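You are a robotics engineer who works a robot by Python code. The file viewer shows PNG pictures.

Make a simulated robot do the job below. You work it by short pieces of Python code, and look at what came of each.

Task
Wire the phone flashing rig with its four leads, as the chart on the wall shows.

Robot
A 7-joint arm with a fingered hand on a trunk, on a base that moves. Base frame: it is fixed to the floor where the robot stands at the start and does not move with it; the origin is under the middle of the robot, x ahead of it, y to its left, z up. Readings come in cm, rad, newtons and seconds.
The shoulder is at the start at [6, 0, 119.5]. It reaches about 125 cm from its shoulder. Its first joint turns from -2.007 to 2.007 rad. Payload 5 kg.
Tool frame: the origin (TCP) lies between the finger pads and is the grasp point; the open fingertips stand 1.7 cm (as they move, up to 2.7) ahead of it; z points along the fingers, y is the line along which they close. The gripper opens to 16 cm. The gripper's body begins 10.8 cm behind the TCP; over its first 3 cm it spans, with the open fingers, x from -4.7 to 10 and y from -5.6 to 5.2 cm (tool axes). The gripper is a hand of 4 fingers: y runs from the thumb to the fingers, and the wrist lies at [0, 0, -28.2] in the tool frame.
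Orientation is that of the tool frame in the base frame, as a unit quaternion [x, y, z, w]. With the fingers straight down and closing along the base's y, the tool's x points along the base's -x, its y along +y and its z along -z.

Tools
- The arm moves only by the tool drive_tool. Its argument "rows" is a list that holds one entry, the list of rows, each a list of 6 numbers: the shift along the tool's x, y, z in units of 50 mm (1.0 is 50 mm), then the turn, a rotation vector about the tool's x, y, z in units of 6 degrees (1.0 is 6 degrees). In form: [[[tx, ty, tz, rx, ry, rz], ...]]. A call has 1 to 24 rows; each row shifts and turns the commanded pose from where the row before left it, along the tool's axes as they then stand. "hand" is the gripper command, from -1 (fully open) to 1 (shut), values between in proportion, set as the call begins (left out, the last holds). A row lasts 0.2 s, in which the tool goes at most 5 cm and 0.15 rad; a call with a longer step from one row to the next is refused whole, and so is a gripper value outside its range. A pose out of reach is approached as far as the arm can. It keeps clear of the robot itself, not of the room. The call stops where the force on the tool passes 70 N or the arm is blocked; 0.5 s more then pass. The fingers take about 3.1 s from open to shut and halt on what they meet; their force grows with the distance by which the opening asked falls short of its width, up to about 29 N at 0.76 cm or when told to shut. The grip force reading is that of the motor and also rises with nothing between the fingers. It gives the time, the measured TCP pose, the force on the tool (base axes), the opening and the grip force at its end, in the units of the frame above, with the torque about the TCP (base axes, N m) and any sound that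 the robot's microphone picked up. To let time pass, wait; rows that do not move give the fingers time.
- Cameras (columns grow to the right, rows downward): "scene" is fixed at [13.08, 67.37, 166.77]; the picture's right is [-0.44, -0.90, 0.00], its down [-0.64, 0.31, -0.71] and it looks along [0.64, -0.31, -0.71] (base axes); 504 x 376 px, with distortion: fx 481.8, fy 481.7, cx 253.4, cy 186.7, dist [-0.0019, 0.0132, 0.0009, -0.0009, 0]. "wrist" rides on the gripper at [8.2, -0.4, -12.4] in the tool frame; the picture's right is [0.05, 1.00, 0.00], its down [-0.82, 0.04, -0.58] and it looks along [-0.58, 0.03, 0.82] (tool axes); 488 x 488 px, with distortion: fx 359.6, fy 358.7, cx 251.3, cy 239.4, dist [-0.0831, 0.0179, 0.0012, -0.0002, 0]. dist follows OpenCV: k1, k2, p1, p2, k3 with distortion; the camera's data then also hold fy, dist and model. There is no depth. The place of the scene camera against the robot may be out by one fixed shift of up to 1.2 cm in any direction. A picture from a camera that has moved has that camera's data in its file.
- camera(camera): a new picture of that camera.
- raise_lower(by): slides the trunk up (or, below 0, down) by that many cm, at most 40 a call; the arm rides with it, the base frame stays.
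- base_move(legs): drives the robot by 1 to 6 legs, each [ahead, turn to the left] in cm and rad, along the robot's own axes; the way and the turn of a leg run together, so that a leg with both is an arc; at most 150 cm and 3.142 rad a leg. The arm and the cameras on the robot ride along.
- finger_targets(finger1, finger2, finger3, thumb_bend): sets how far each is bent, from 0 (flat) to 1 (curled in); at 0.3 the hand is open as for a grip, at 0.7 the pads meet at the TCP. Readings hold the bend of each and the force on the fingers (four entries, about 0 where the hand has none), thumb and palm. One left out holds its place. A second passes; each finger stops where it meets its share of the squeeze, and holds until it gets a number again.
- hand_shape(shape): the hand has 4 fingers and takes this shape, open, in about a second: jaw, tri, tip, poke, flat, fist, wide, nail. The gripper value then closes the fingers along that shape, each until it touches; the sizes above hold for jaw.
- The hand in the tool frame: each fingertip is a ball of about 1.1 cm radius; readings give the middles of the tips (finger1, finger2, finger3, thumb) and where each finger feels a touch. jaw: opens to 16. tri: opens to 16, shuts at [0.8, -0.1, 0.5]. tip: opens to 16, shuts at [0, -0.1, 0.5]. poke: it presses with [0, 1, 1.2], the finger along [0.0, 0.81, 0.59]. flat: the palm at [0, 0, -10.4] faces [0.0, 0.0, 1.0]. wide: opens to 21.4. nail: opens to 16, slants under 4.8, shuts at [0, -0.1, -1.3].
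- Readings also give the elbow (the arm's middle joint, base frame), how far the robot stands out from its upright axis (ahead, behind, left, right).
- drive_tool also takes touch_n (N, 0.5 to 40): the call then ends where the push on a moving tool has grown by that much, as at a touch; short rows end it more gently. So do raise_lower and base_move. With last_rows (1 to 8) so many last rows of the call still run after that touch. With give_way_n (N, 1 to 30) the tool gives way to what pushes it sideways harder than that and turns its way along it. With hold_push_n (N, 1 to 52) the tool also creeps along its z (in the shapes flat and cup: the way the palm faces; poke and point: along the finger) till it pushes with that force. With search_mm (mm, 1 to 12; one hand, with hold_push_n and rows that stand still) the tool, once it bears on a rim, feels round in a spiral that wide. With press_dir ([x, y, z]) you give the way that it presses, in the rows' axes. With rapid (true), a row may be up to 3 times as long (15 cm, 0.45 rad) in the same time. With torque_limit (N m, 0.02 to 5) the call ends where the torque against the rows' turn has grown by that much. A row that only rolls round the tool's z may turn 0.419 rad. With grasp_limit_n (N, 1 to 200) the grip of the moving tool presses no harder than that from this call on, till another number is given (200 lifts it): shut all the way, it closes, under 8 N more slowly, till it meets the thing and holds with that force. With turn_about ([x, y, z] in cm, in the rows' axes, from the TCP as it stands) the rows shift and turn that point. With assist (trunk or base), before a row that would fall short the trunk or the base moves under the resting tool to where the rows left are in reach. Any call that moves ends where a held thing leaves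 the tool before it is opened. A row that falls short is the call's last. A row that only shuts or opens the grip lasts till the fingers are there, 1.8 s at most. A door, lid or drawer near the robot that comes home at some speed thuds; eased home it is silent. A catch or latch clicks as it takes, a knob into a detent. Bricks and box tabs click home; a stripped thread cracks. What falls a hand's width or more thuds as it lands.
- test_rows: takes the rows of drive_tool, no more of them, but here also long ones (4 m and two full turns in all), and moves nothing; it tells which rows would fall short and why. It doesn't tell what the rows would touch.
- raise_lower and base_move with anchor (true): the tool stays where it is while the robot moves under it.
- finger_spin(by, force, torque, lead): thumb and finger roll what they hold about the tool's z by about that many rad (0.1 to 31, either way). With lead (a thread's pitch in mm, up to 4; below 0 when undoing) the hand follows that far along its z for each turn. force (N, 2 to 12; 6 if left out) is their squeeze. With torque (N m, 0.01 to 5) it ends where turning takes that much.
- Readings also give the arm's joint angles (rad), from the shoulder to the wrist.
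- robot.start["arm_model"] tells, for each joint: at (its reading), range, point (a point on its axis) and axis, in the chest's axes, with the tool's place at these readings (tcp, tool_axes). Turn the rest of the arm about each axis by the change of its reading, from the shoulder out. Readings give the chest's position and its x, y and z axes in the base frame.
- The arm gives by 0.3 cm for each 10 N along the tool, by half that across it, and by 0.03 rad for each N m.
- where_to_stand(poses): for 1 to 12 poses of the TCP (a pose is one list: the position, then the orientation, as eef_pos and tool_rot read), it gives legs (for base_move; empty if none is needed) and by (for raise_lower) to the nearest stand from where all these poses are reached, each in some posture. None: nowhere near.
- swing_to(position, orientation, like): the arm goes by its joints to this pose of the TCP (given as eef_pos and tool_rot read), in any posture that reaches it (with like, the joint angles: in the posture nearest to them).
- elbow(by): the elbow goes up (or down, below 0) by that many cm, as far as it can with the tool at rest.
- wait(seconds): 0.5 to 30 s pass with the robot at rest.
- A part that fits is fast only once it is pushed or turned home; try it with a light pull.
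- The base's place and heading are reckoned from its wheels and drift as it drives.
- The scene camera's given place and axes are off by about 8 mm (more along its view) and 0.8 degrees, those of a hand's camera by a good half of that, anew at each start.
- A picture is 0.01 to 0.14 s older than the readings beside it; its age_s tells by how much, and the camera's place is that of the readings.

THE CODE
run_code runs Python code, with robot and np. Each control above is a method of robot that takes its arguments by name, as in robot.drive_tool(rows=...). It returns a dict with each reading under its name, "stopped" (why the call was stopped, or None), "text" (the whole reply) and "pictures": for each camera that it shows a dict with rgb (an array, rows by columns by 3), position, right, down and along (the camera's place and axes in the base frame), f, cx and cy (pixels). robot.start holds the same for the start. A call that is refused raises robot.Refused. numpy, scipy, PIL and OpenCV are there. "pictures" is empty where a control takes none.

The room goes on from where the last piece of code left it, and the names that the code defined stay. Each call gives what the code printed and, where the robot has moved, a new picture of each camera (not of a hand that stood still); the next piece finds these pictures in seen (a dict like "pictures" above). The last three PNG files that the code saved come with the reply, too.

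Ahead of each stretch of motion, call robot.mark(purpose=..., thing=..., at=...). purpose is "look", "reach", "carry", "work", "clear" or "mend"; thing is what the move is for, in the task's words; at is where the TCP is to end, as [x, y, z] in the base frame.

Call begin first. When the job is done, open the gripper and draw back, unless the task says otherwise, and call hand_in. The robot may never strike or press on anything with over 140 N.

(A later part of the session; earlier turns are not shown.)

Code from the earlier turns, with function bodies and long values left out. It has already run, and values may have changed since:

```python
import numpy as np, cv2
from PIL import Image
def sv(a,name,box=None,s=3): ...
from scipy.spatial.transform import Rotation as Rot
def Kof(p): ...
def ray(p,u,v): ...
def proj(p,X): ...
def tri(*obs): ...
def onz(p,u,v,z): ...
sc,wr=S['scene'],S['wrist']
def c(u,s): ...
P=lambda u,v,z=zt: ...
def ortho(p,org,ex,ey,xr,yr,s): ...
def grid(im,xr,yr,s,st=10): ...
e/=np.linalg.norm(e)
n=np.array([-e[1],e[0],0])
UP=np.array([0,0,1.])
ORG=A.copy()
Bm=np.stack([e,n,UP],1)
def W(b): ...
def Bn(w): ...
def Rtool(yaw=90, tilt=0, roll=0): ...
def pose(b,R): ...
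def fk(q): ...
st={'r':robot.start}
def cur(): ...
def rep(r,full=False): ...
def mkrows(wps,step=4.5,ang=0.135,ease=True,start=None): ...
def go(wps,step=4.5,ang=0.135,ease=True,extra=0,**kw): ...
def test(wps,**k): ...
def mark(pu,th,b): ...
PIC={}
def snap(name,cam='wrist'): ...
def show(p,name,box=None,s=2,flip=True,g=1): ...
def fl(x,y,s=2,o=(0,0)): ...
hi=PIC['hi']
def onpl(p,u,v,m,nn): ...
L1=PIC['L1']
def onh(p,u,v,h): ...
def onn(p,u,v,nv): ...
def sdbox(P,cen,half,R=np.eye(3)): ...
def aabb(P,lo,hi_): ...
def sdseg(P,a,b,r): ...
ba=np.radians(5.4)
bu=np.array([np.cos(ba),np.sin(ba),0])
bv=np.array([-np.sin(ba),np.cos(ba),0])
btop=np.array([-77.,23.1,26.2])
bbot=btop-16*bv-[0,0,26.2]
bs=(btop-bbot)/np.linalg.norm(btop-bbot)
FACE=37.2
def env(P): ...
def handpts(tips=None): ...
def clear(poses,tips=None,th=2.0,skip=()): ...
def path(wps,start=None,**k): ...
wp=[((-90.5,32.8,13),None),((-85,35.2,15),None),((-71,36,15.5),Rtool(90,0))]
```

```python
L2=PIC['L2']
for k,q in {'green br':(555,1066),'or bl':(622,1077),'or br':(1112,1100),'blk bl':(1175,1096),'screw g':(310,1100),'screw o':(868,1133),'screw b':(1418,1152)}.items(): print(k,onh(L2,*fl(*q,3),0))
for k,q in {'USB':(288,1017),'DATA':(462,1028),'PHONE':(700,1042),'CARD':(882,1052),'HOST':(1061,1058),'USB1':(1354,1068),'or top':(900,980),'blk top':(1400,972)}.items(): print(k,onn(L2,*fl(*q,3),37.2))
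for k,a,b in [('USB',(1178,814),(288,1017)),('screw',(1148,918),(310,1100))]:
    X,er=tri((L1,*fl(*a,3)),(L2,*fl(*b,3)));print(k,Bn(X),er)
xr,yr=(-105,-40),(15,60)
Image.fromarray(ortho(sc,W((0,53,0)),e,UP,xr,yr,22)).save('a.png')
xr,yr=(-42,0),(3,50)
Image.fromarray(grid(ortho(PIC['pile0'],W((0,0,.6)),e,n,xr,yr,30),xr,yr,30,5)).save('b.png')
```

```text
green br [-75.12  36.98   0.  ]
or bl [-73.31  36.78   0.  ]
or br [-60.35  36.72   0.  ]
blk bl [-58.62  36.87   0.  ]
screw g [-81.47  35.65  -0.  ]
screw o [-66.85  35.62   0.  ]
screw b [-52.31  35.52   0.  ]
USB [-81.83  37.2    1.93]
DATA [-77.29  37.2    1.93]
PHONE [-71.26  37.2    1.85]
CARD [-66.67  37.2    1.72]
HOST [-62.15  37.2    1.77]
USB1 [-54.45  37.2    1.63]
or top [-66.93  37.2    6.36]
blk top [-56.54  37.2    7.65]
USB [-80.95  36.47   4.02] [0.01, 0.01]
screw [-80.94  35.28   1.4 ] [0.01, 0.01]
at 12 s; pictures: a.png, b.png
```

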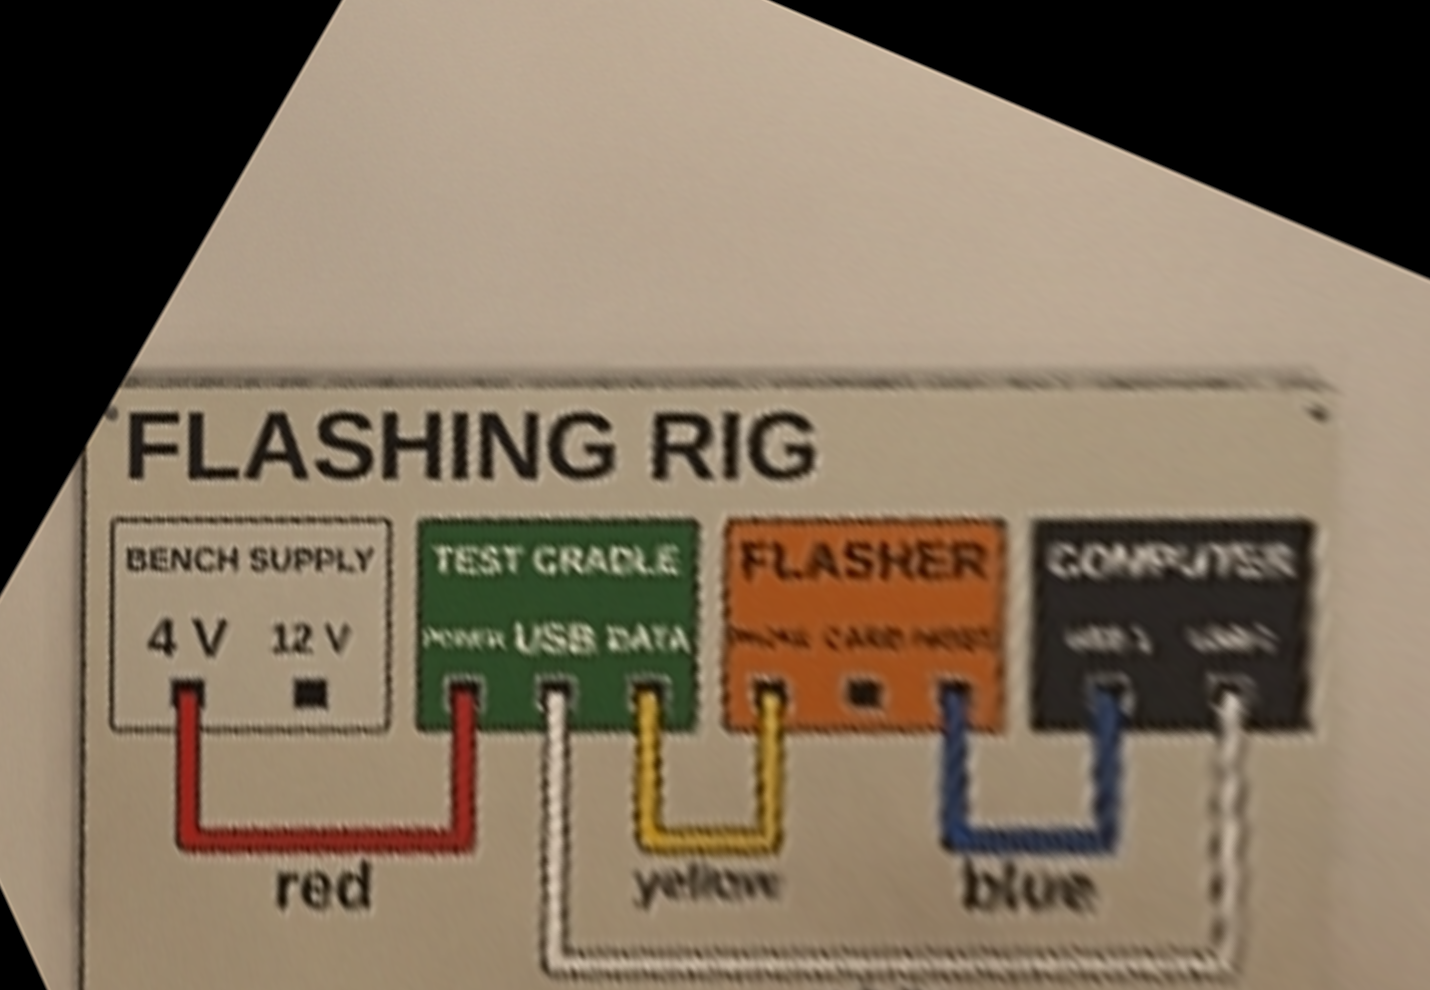

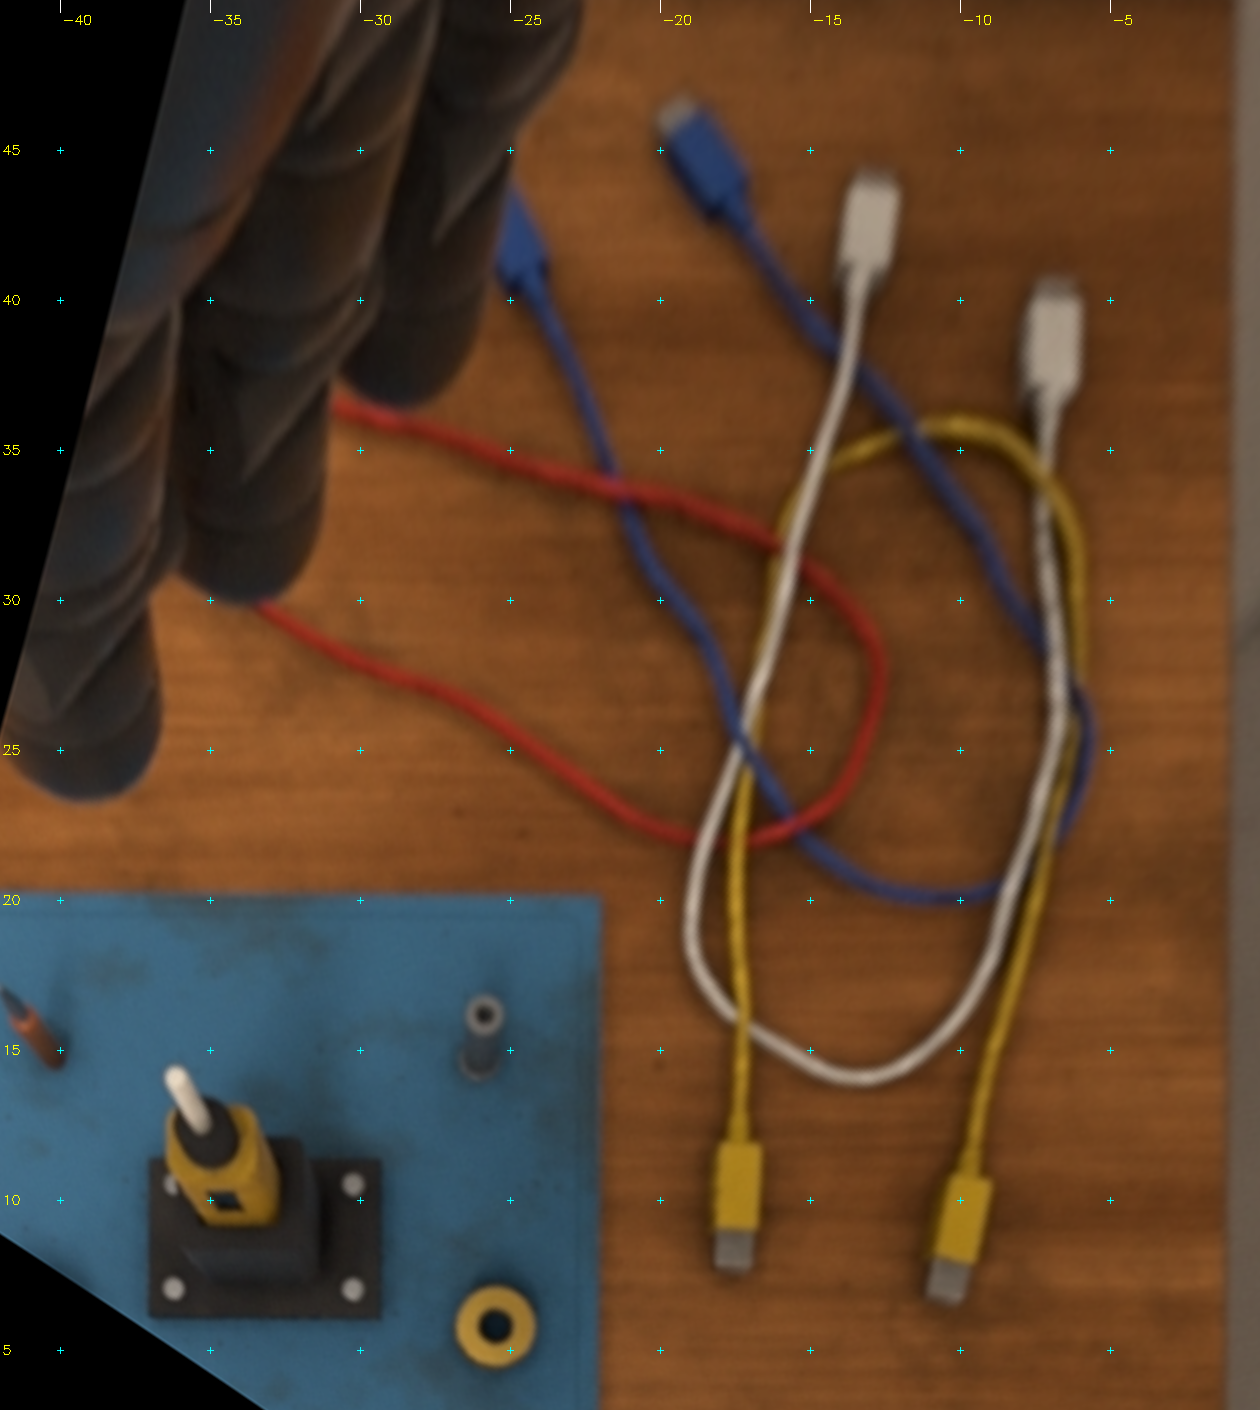

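```python
mark('reach','red lead',(-45,33,14))
r=rep(robot.hand_shape(shape='nail'));print(r['fingertips'],r['bend'])
wp=[((-58,37,17),None),((-49,35,16),Rtool(105,0)),((-45,31,13),Rtool(120,0))]
print(clear(path(wp,step=3)))
```

```text
t 13.0 stop None tcp [-71.09  36.09  15.72] z [ 0.01 -0.   -1.  ] x [-0. -1.  0.] F [0.07 0.07 0.6 ] w 15.99 gf 0.0
[[2.98, 12.29, -1.37], [0.03, 9.05, 0.55], [-2.96, 12.12, -1.14], [0.06, -9.28, 0.32]] [0.03, 0.3, 0.05, 0.25]
{'board': (1.92, 'f1', 33)}
at 13 s; pictures: scene, wrist
```

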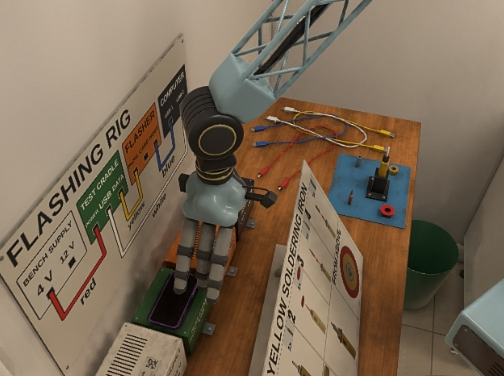

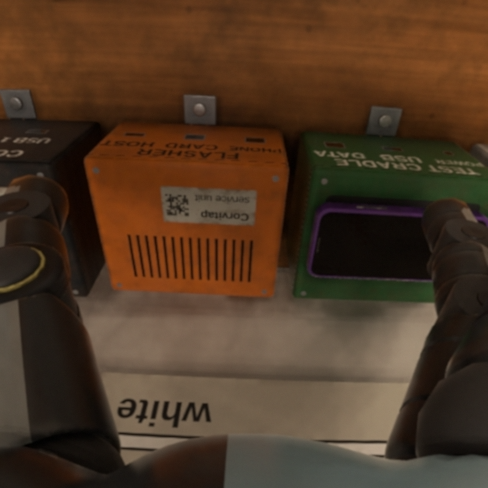

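```python
r=rep(robot.finger_targets(finger3=1.0));print(r['fingertips'],r['bend'])
r=go(wp,step=3);print(r['fingertips'],r['bend'])
snap('L3');show(PIC['L3'],'a.png',s=3)
snap('s3','scene');sv(PIC['s3']['rgb'],'b.png',(150,20,400,260),5)
```

```text
t 14.3 stop None tcp [-71.09  36.09  15.71] z [ 0.01 -0.   -1.  ] x [-0. -1.  0.] F [-0.84  0.17 -0.1 ] w 20.53 gf 0.0
[[3.0, 12.38, -1.51], [0.03, 9.05, 0.55], [-3.01, 7.16, 1.31], [0.06, -9.28, 0.32]] [0.02, 0.3, 0.39, 0.24]
t 17.0 stop None tcp [-44.98  31.39  12.82] z [-0.  0. -1.] x [ 0.51 -0.86 -0.  ] F [ 0.74  0.96 -0.4 ] w 20.48 gf 0.0
[[3.0, 12.38, -1.51], [0.03, 9.05, 0.55], [-2.99, -2.1, -1.46], [0.06, -9.28, 0.32]] [0.02, 0.3, 0.85, 0.31]
at 17 s; pictures: scene, wrist, a.png, b.png
```

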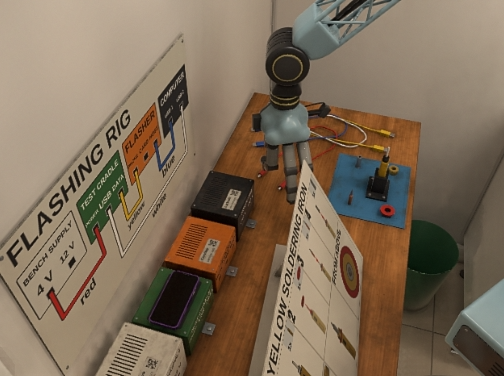

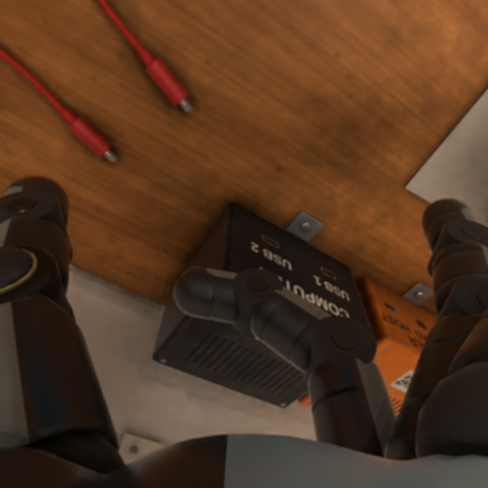

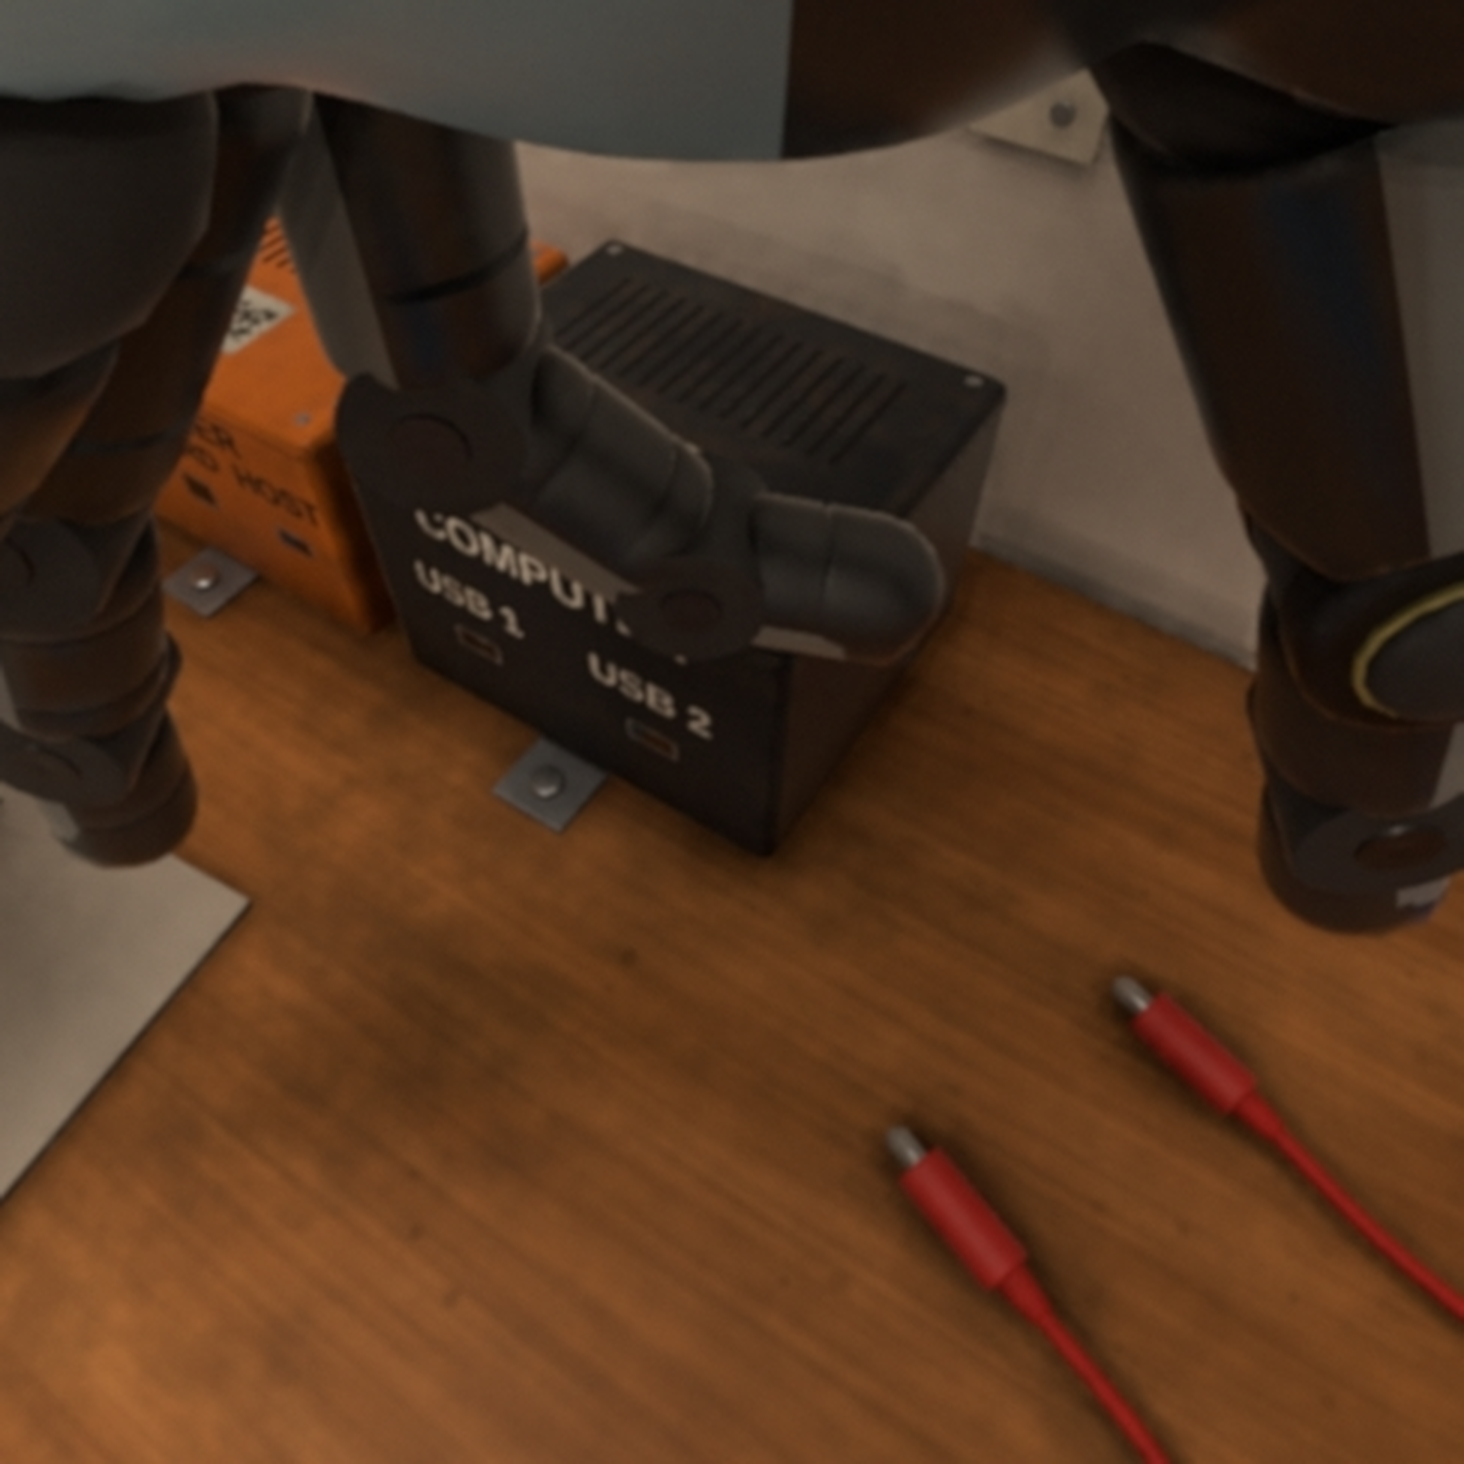

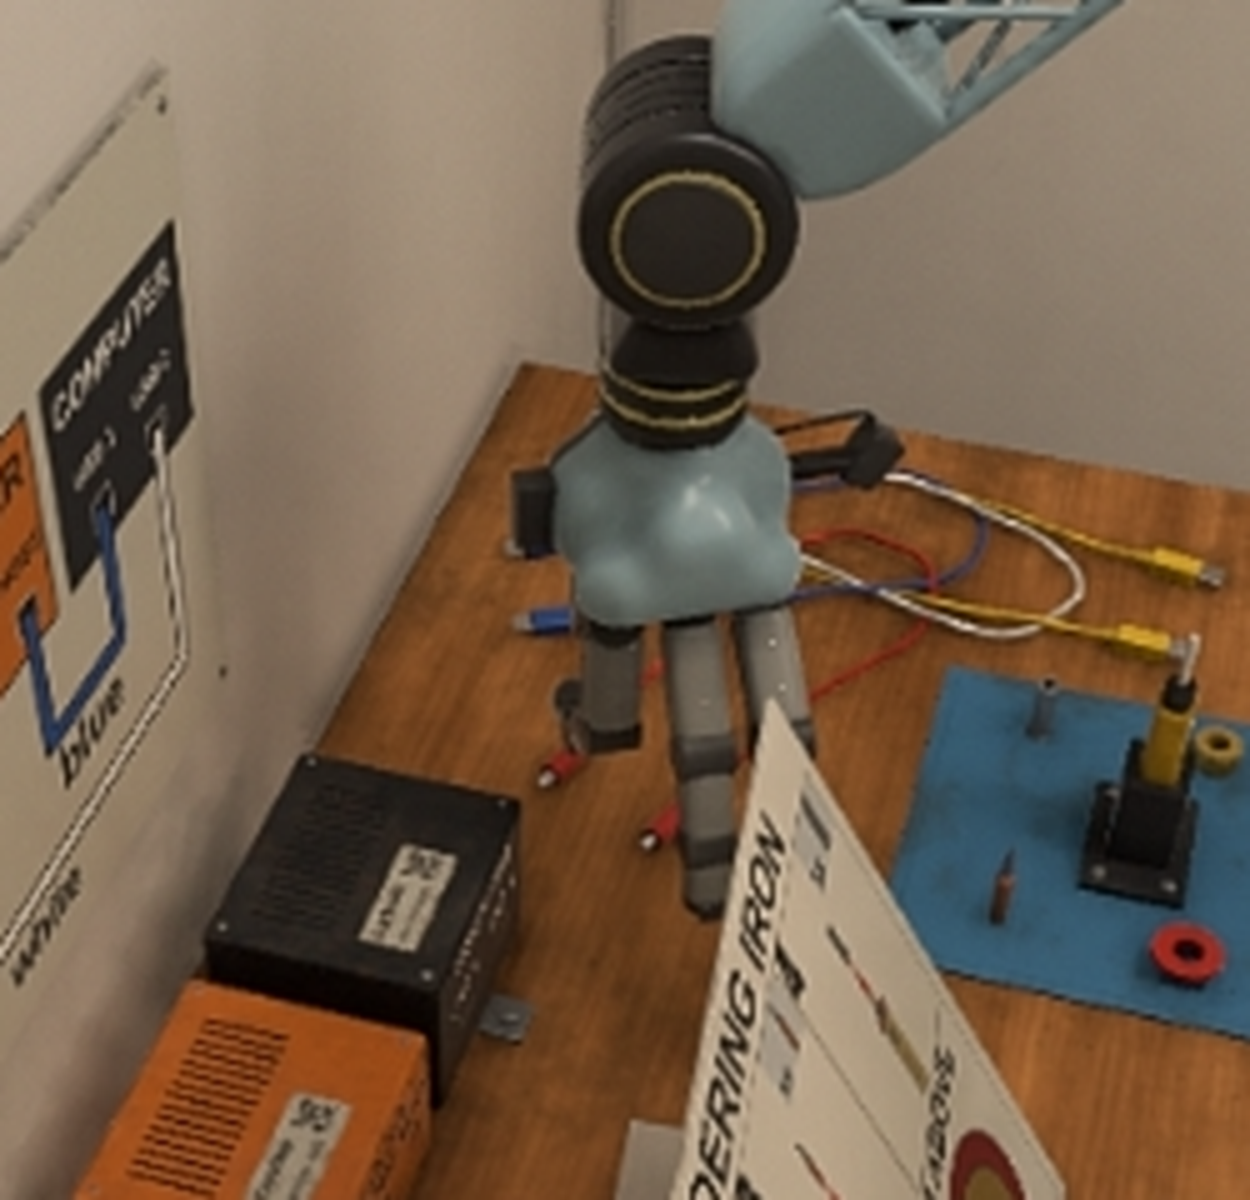

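```python
from scipy.optimize import least_squares
for k,rr in (('w0',robot.start),): PIC[k]['tcp']=(Bn(rr['eef_pos']),Rot.from_quat(rr['tool_rot']).as_matrix())
PIC['pile0']['tcp']=(Bn([81.53,-7.84,105.85]),Rot.from_quat([-0.077,0.997,0.001,0]).as_matrix())
s3_=lambda x,y:(c(x,3),c(y,3)); f3=lambda x,y:fl(x,y,3); w2=lambda x,y:(c(x,2),c(y,2)); p5=lambda x,y:(150+c(x,5),110+c(y,5))
OBS={
'tabK':{'L2':f3(1418,1152),'L3':f3(546,782),'s0':s3_(752,672)},
'tabO':{'L2':f3(868,1133),'L3':f3(204,578),'s0':s3_(694,814)},
'tabG':{'L1':f3(1148,918),'L2':f3(310,1100),'s0':s3_(628,986)},
'USB1':{'L2':f3(1354,1068),'L3':f3(479,644)},'HOST':{'L2':f3(1061,1058),'L3':f3(295,543)},'CARD':{'L2':f3(882,1052),'L3':f3(201,491)},
'USB':{'L1':f3(1178,814),'L2':f3(288,1017)},
'oFR':{'L2':f3(1178,950),'L3':f3(304,419)},
'kBL':{'L2':f3(1239,587),'L3':f3(615,248),'hi':fl(766,378),'s0':s3_(584,616)},
'kBR':{'L3':f3(973,381),'s0':s3_(638,517)},
'chart':{'L3':f3(1063,114),'s0':s3_(584,463)},
'chartL':{'hi':fl(242,274),'s0':s3_(203,1102)},
'foot':{'L3':f3(250,903),'s0':s3_(829,733)},
'wBR':{'L1':f3(807,245),'hi':fl(374,346),'s0':s3_(378,977)},
'gBL':{'L1':f3(925,346),'hi':fl(413,370),'s0':s3_(410,954)},
'gFL':{'L1':f3(959,643),'hi':fl(400,461),'s0':s3_(555,997)},
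'gBR':{'L2':f3(554,582),'hi':fl(555,377),'s0':s3_(487,809)},
'target':{'hi':fl(763,868),'s0':s3_(1050,815)},
'mat2':{'w0':w2(752,612),'pile0':p5(828,422),'s0':s3_(1018,461)},
'sleeve':{'w0':w2(771,579),'pile0':p5(885,207),'s0':s3_(1080,470)},
'cfar':{'w0':w2(735,845),'pile0':p5(730,1314),'s0':s3_(765,279)},
'y1':{'w0':w2(543,621),'pile0':p5(157,352),'s0':s3_(1158,398)},
'y2':{'w0':w2(628,580),'pile0':p5(435,214),'s0':s3_(1136,441)},
'r1':{'L3':f3(1194,1053),'s0':s3_(795,511)},'r2':{'L3':f3(963,1218),'s0':s3_(854,550)},
}
CAL=np.zeros(12)
def corr(p,x=None):
    x=CAL if x is None else x
    q=dict(p);M=np.stack([p['right'],p['down'],p['along']],1)
    k=x[6:] if p['rgb'].shape[0]==376 else x[:6]
    q['position']=p['position']+M@k[:3];M=M@Rot.from_rotvec(k[3:]).as_matrix()
    q['right'],q['down'],q['along']=M.T;return q
def BA(OBS):
    names=list(OBS);X0=np.array([tri(*[(PIC[v],*uv) for v,uv in OBS[k].items()])[0] for k in names])
    views=sorted({v for k in names for v in OBS[k]})
    def res(x,out=False):
        X=x[12+6*len(views):].reshape(-1,3);r=[];cams={}
        for i,v in enumerate(views):
            q=corr(PIC[v],x[:12]);d=x[12+6*i:18+6*i];M=np.stack([q['right'],q['down'],q['along']],1)@Rot.from_rotvec(d[3:]).as_matrix()
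            q['position']=q['position']+d[:3];q['right'],q['down'],q['along']=M.T;cams[v]=q
            r+=list(d[:3]/(.3 if v=='w0' else .05))+list(d[3:]/.0015)
        o={}
        for k,Xi in zip(names,X):
            for v,uv in OBS[k].items():
                er=proj(cams[v],Xi)[0]-uv;r+=list(er/.6);o[k,v]=er
        r+=list(x[:3]/.35)+list(x[3:6]/.007)+list(x[6:9]/.9)+list(x[9:12]/.012)
        return o if out else np.array(r)
    s=least_squares(res,np.r_[np.zeros(12+6*len(views)),X0.ravel()],loss='soft_l1',x_scale='jac')
    sd=np.sqrt(np.diag(np.linalg.inv(s.jac.T@s.jac)))
    print('cal',np.round(s.x[:3],2),np.degrees(s.x[3:6]),s.x[6:9],np.degrees(s.x[9:12]),'sd',sd[:3],np.degrees(sd[3:6]))
    o=res(s.x,True);print('big',{k:np.round(v,1) for k,v in o.items() if np.linalg.norm(v)>1.2})
    return s.x[:12],{k:Bn(X) for k,X in zip(names,s.x[12+6*len(views):].reshape(-1,3))}
CAL,PT=BA(OBS)
for k,v in PT.items(): print(k,v)
R_=Rot.from_quat([-0.364,0.928,0.076,0.004]).as_matrix();print('touch f3',Bn(np.array([50.99,58.63,89.02])+R_@[-2.98,10.28,-0.02]))
```

```text
cal [ 0.1   0.23 -0.03] [-0.21 -0.02 -0.22] [0.2  0.41 1.93] [ 0.2   0.3  -0.16] sd [0.19 0.35 0.32] [0.19 0.17 0.13]
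big {('gBR', 'hi'): array([1.7, 0.6])}
tabK [-53.06  35.6    1.22]
tabO [-67.06  35.67   1.21]
tabG [-81.    35.56   1.58]
USB1 [-55.84  36.79   3.98]
HOST [-62.87  36.82   3.96]
CARD [-67.06  36.82   3.94]
USB [-81.02  36.74   4.22]
oFR [-61.56  37.65   8.3 ]
kBL [-58.53  47.01   9.38]
kBR [-47.47  46.79   9.48]
chart [-47.96  50.65  14.38]
chartL [-99.95  50.6   14.67]
foot [-57.13  28.52   1.09]
wBR [-89.47  46.94  11.01]
gBL [-86.51  46.83   8.63]
gFL [-86.55  37.53   8.61]
gBR [-75.51  46.81   8.64]
target [-64.29  11.85   7.38]
mat2 [-21.98  20.34   1.07]
sleeve [-25.94  14.68   4.61]
cfar [-1.1 50.4  1.1]
y1 [-10.23   9.27   1.78]
y2 [-17.55  10.32   1.85]
r1 [-36.    37.18   2.5 ]
r2 [-38.78  31.35   2.23]
touch f3 [-100.46   37.22   11.85]
at 17 s; pictures: none, as the robot has not moved
```

```python
ORG=ORG+[0,0,1.08];FACE=36.8
CP=lambda k:corr(PIC[k])
for h in (25,25.5,26,26.5): print(h,[onh(CP('hi'),*fl(*q),h)[:2] for q in [(125,490),(835,467)]],[onh(CP('s0'),c(a,3),c(b,3),h)[:2] for a,b in [(912,479),(786,1120)]])
print([onh(CP('hi'),*fl(*q),.5) for q in [(167,968),(882,928)]])
print('strut foot',onh(CP('s0'),230+c(362,8),230+c(368,8),.3),onh(CP('s0'),230+c(420,8),230+c(275,8),5))
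for v,d in {'L1':{'4V':(407,782),'12V':(662,793),'POWER':(986,805),'USB':(1178,814)},'L2':{'USB':(288,1017),'DATA':(462,1028),'PHONE':(700,1042),'HOST':(1061,1058),'USB1':(1354,1068)},'L3':{'HOST':(295,543),'USB1':(479,644),'USB2':(653,739)}}.items():
    for k,q in d.items(): print(v,k,onn(CP(v),*f3(*q),FACE))
def top(k,cen,half=8,h=.6,s=50,name='a.png',g=.8,stp=2):
    xr,yr=(cen[0]-half,cen[0]+half),(cen[1]-half,cen[1]+half)
    im=ortho(CP(k),W((0,0,h)),e,n,xr,yr,s);im=(255*(im/255.)**g).astype(np.uint8)
    Image.fromarray(grid(im,xr,yr,s,stp)).save(name)
top('L3',(-37,34),s=70)
```

```text
25 [array([-94.66,  21.84]), array([-65.41,  24.62])] [array([-55.5 ,  24.59]), array([-97.18,  20.73])]
25.5 [array([-94.34,  21.49]), array([-65.72,  24.21])] [array([-56.06,  24.5 ]), array([-97.39,  20.67])]
26 [array([-94.01,  21.14]), array([-66.02,  23.81])] [array([-56.63,  24.42]), array([-97.61,  20.62])]
26.5 [array([-93.69,  20.8 ]), array([-66.33,  23.4 ])] [array([-57.19,  24.33]), array([-97.82,  20.57])]
[array([-97.15,   5.41,   0.5 ]), array([-55.44,   9.5 ,   0.5 ])]
strut foot [-65.57  26.55   0.3 ] [-65.6  25.2   5. ]
L1 4V [-97.75  36.8    3.09]
L1 12V [-92.17  36.8    3.1 ]
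L1 POWER [-85.21  36.8    3.15]
L1 USB [-81.02  36.8    3.1 ]
L2 USB [-81.16  36.8    2.79]
L2 DATA [-76.92  36.8    2.84]
L2 PHONE [-71.3   36.8    2.83]
L2 HOST [-62.85  36.8    2.84]
L2 USB1 [-55.76  36.8    2.78]
L3 HOST [-62.83  36.8    2.93]
L3 USB1 [-55.84  36.8    2.91]
L3 USB2 [-50.23  36.8    2.9 ]
at 17 s; pictures: a.png
```

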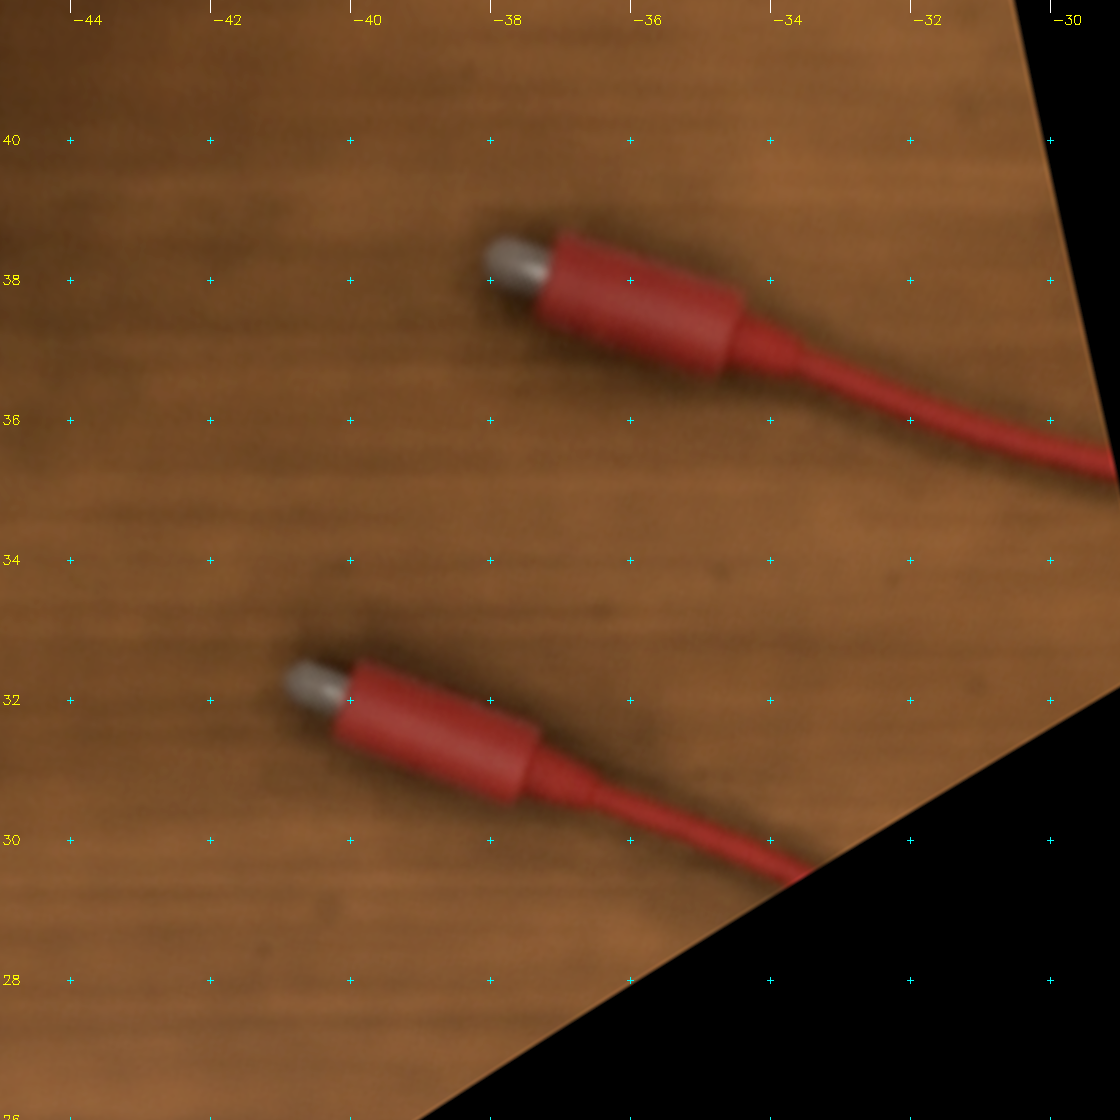

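```python
btop=np.array([-77.,22.65,26.0]);bbot=btop-15.3*bv-[0,0,26.0];bs=(btop-bbot)/np.linalg.norm(btop-bbot)
def env(P):
    d={}
    d['board']=sdbox(P,(btop+bbot)/2,np.array([21.7,np.linalg.norm(btop-bbot)/2,.3]),np.stack([bu,bs,np.cross(bu,bs)],1))
    d['strut']=np.minimum(*[sdseg(P,btop+bu*k+bv*2.3-[0,0,26],btop+bu*k-bv*3.3-[0,0,5],.6) for k in(-12.3,12.3)])
    d['supply']=aabb(P,(-101.6,FACE,0),(-88.5,48,10));d['cradle']=np.minimum(aabb(P,(-87.5,FACE,0),(-74.5,48,7.6)),aabb(P,(-87,39.5,0),(-75,46.5,9.2)))
    d['flasher']=aabb(P,(-73.5,FACE,0),(-60.5,48,7.3));d['computer']=aabb(P,(-59.5,FACE,0),(-46.5,48,8.4))
    d['table']=P[:,2];d['wall']=50.6-P[:,1]
    d['iron']=np.minimum.reduce([sdseg(P,(-33.3,8.7,0),(-33.3,8.7,14),3),sdseg(P,(-26,14.7,0),(-26,14.7,3.6),.8),sdseg(P,(-40,14.7,0),(-40,14.7,5),.8),sdseg(P,(-25.5,5.7,0),(-25.5,5.7,.5),1.4)])
    return d
def snap(name,cam='wrist'):
    r=robot.camera(camera=cam)
    if 'eef_pos' in r: st['r']=r
    PIC[name]=r['pictures'][cam];PIC[name]['tcp']=cur();return PIC[name]
r=robot.camera(camera='wrist');print(r['text'])
def hv(w): return float(np.clip(1-w/8,-1,1))
def hd(a): return np.array([np.cos(np.radians(a)),np.sin(np.radians(a)),0])
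G=np.array([-38.18,31.30,0.6]);Rg=Rtool(159.6+8,8)
zb=Bm.T@Rg[:,2]
wp=[((-41,31,8.5),Rtool(150,4)),(G-zb*3.6,Rg)]
print(clear(path(wp,step=1.2,ang=.075),tips=[[3,12.4,-1.5],[0,6,1.5],[-3,12.4,-1.5],[0,-6,1.5]]),len(mkrows(wp,step=1.2,ang=.075)))
```

```text
taken
{'table': (1.58, 'f2', 39)} 13
at 17 s; pictures: none, as the robot has not moved
```

```python
mark('reach','red lead',G)
r=go(wp,step=1.2,ang=.075,hand=hv(2.8),extra=2);print(r['fingertips'],r['bend'])
snap('R1');show(PIC['R1'],'a.png',s=3,g=.7)
```

```text
t 20.1 stop None tcp [-37.63  30.83   4.28] z [-0.13  0.03 -0.99] x [ 0.97 -0.22 -0.14] F [ 0.12 -0.57 -0.1 ] w 2.92 gf 0.1
[[3.0, 12.38, -1.51], [0.03, 2.31, -1.15], [-2.96, 12.54, -1.56], [0.0, -2.7, -1.44]] [0.02, 0.68, 0.01, 0.53]
at 20 s; pictures: scene, wrist, a.png
```

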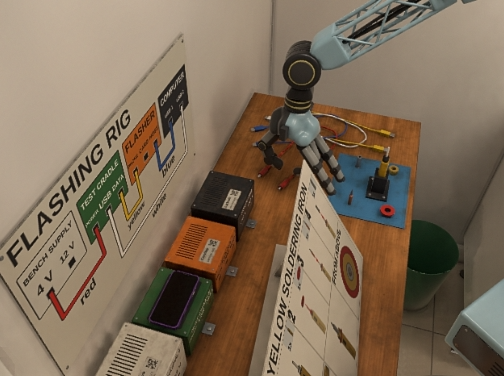

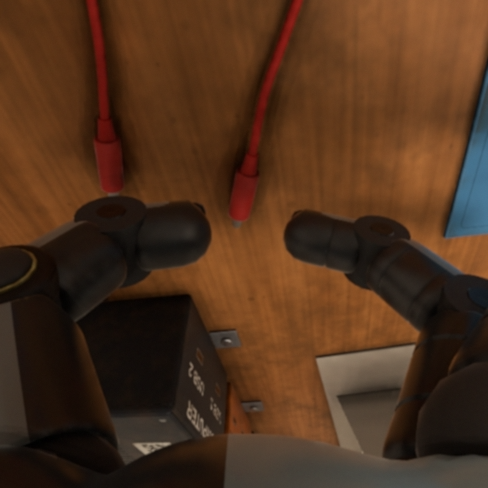

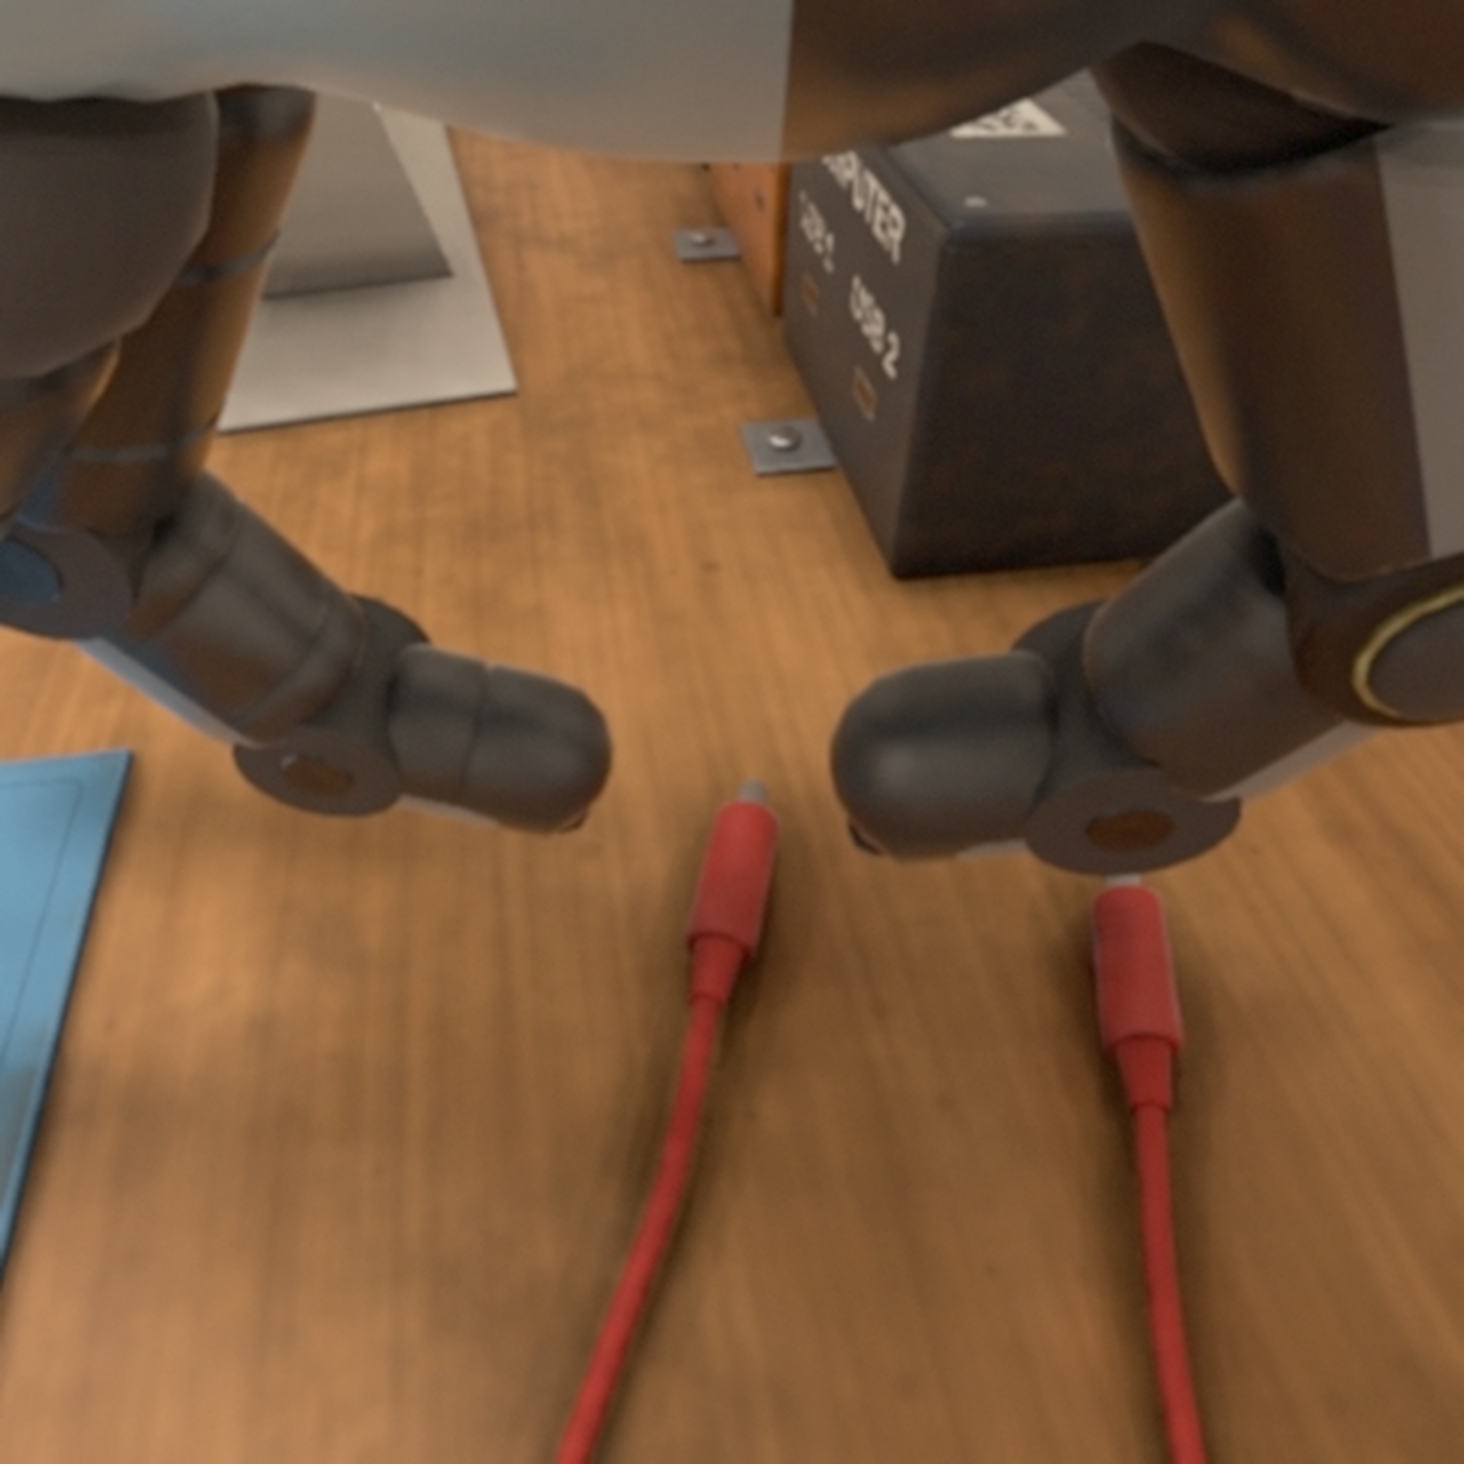

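```python
r=rep(robot.hand_shape(shape='tip'));print(r['fingertips'])
r=rep(robot.drive_tool(rows=[[[0.]*6]*3],hand=hv(2.6)));print(r['fingertips'],r['bend'])
snap('R2');show(PIC['R2'],'a.png',s=3,g=.7)
top('R2',(-38,33),half=6,s=80,name='b.png')
```

```text
t 21.0 stop None tcp [-37.63  30.83   4.29] z [-0.13  0.03 -0.99] x [ 0.97 -0.22 -0.14] F [ 0.57  0.12 -0.1 ] w 15.77 gf 0.2
[[3.0, 12.38, -1.51], [-0.02, 8.7, 0.76], [-2.96, 12.54, -1.56], [-0.01, -9.01, 0.55]]
t 24.5 stop None tcp [-37.63  30.83   4.3 ] z [-0.13  0.03 -0.99] x [ 0.97 -0.22 -0.14] F [0.3  0.55 0.5 ] w 2.61 gf 0.0
[[3.01, 12.29, -1.33], [0.06, 2.32, 0.56], [-2.96, 12.54, -1.56], [0.01, -2.57, 0.35]] [0.03, 0.64, 0.01, 0.63]
at 25 s; pictures: scene, wrist, a.png, b.png
```

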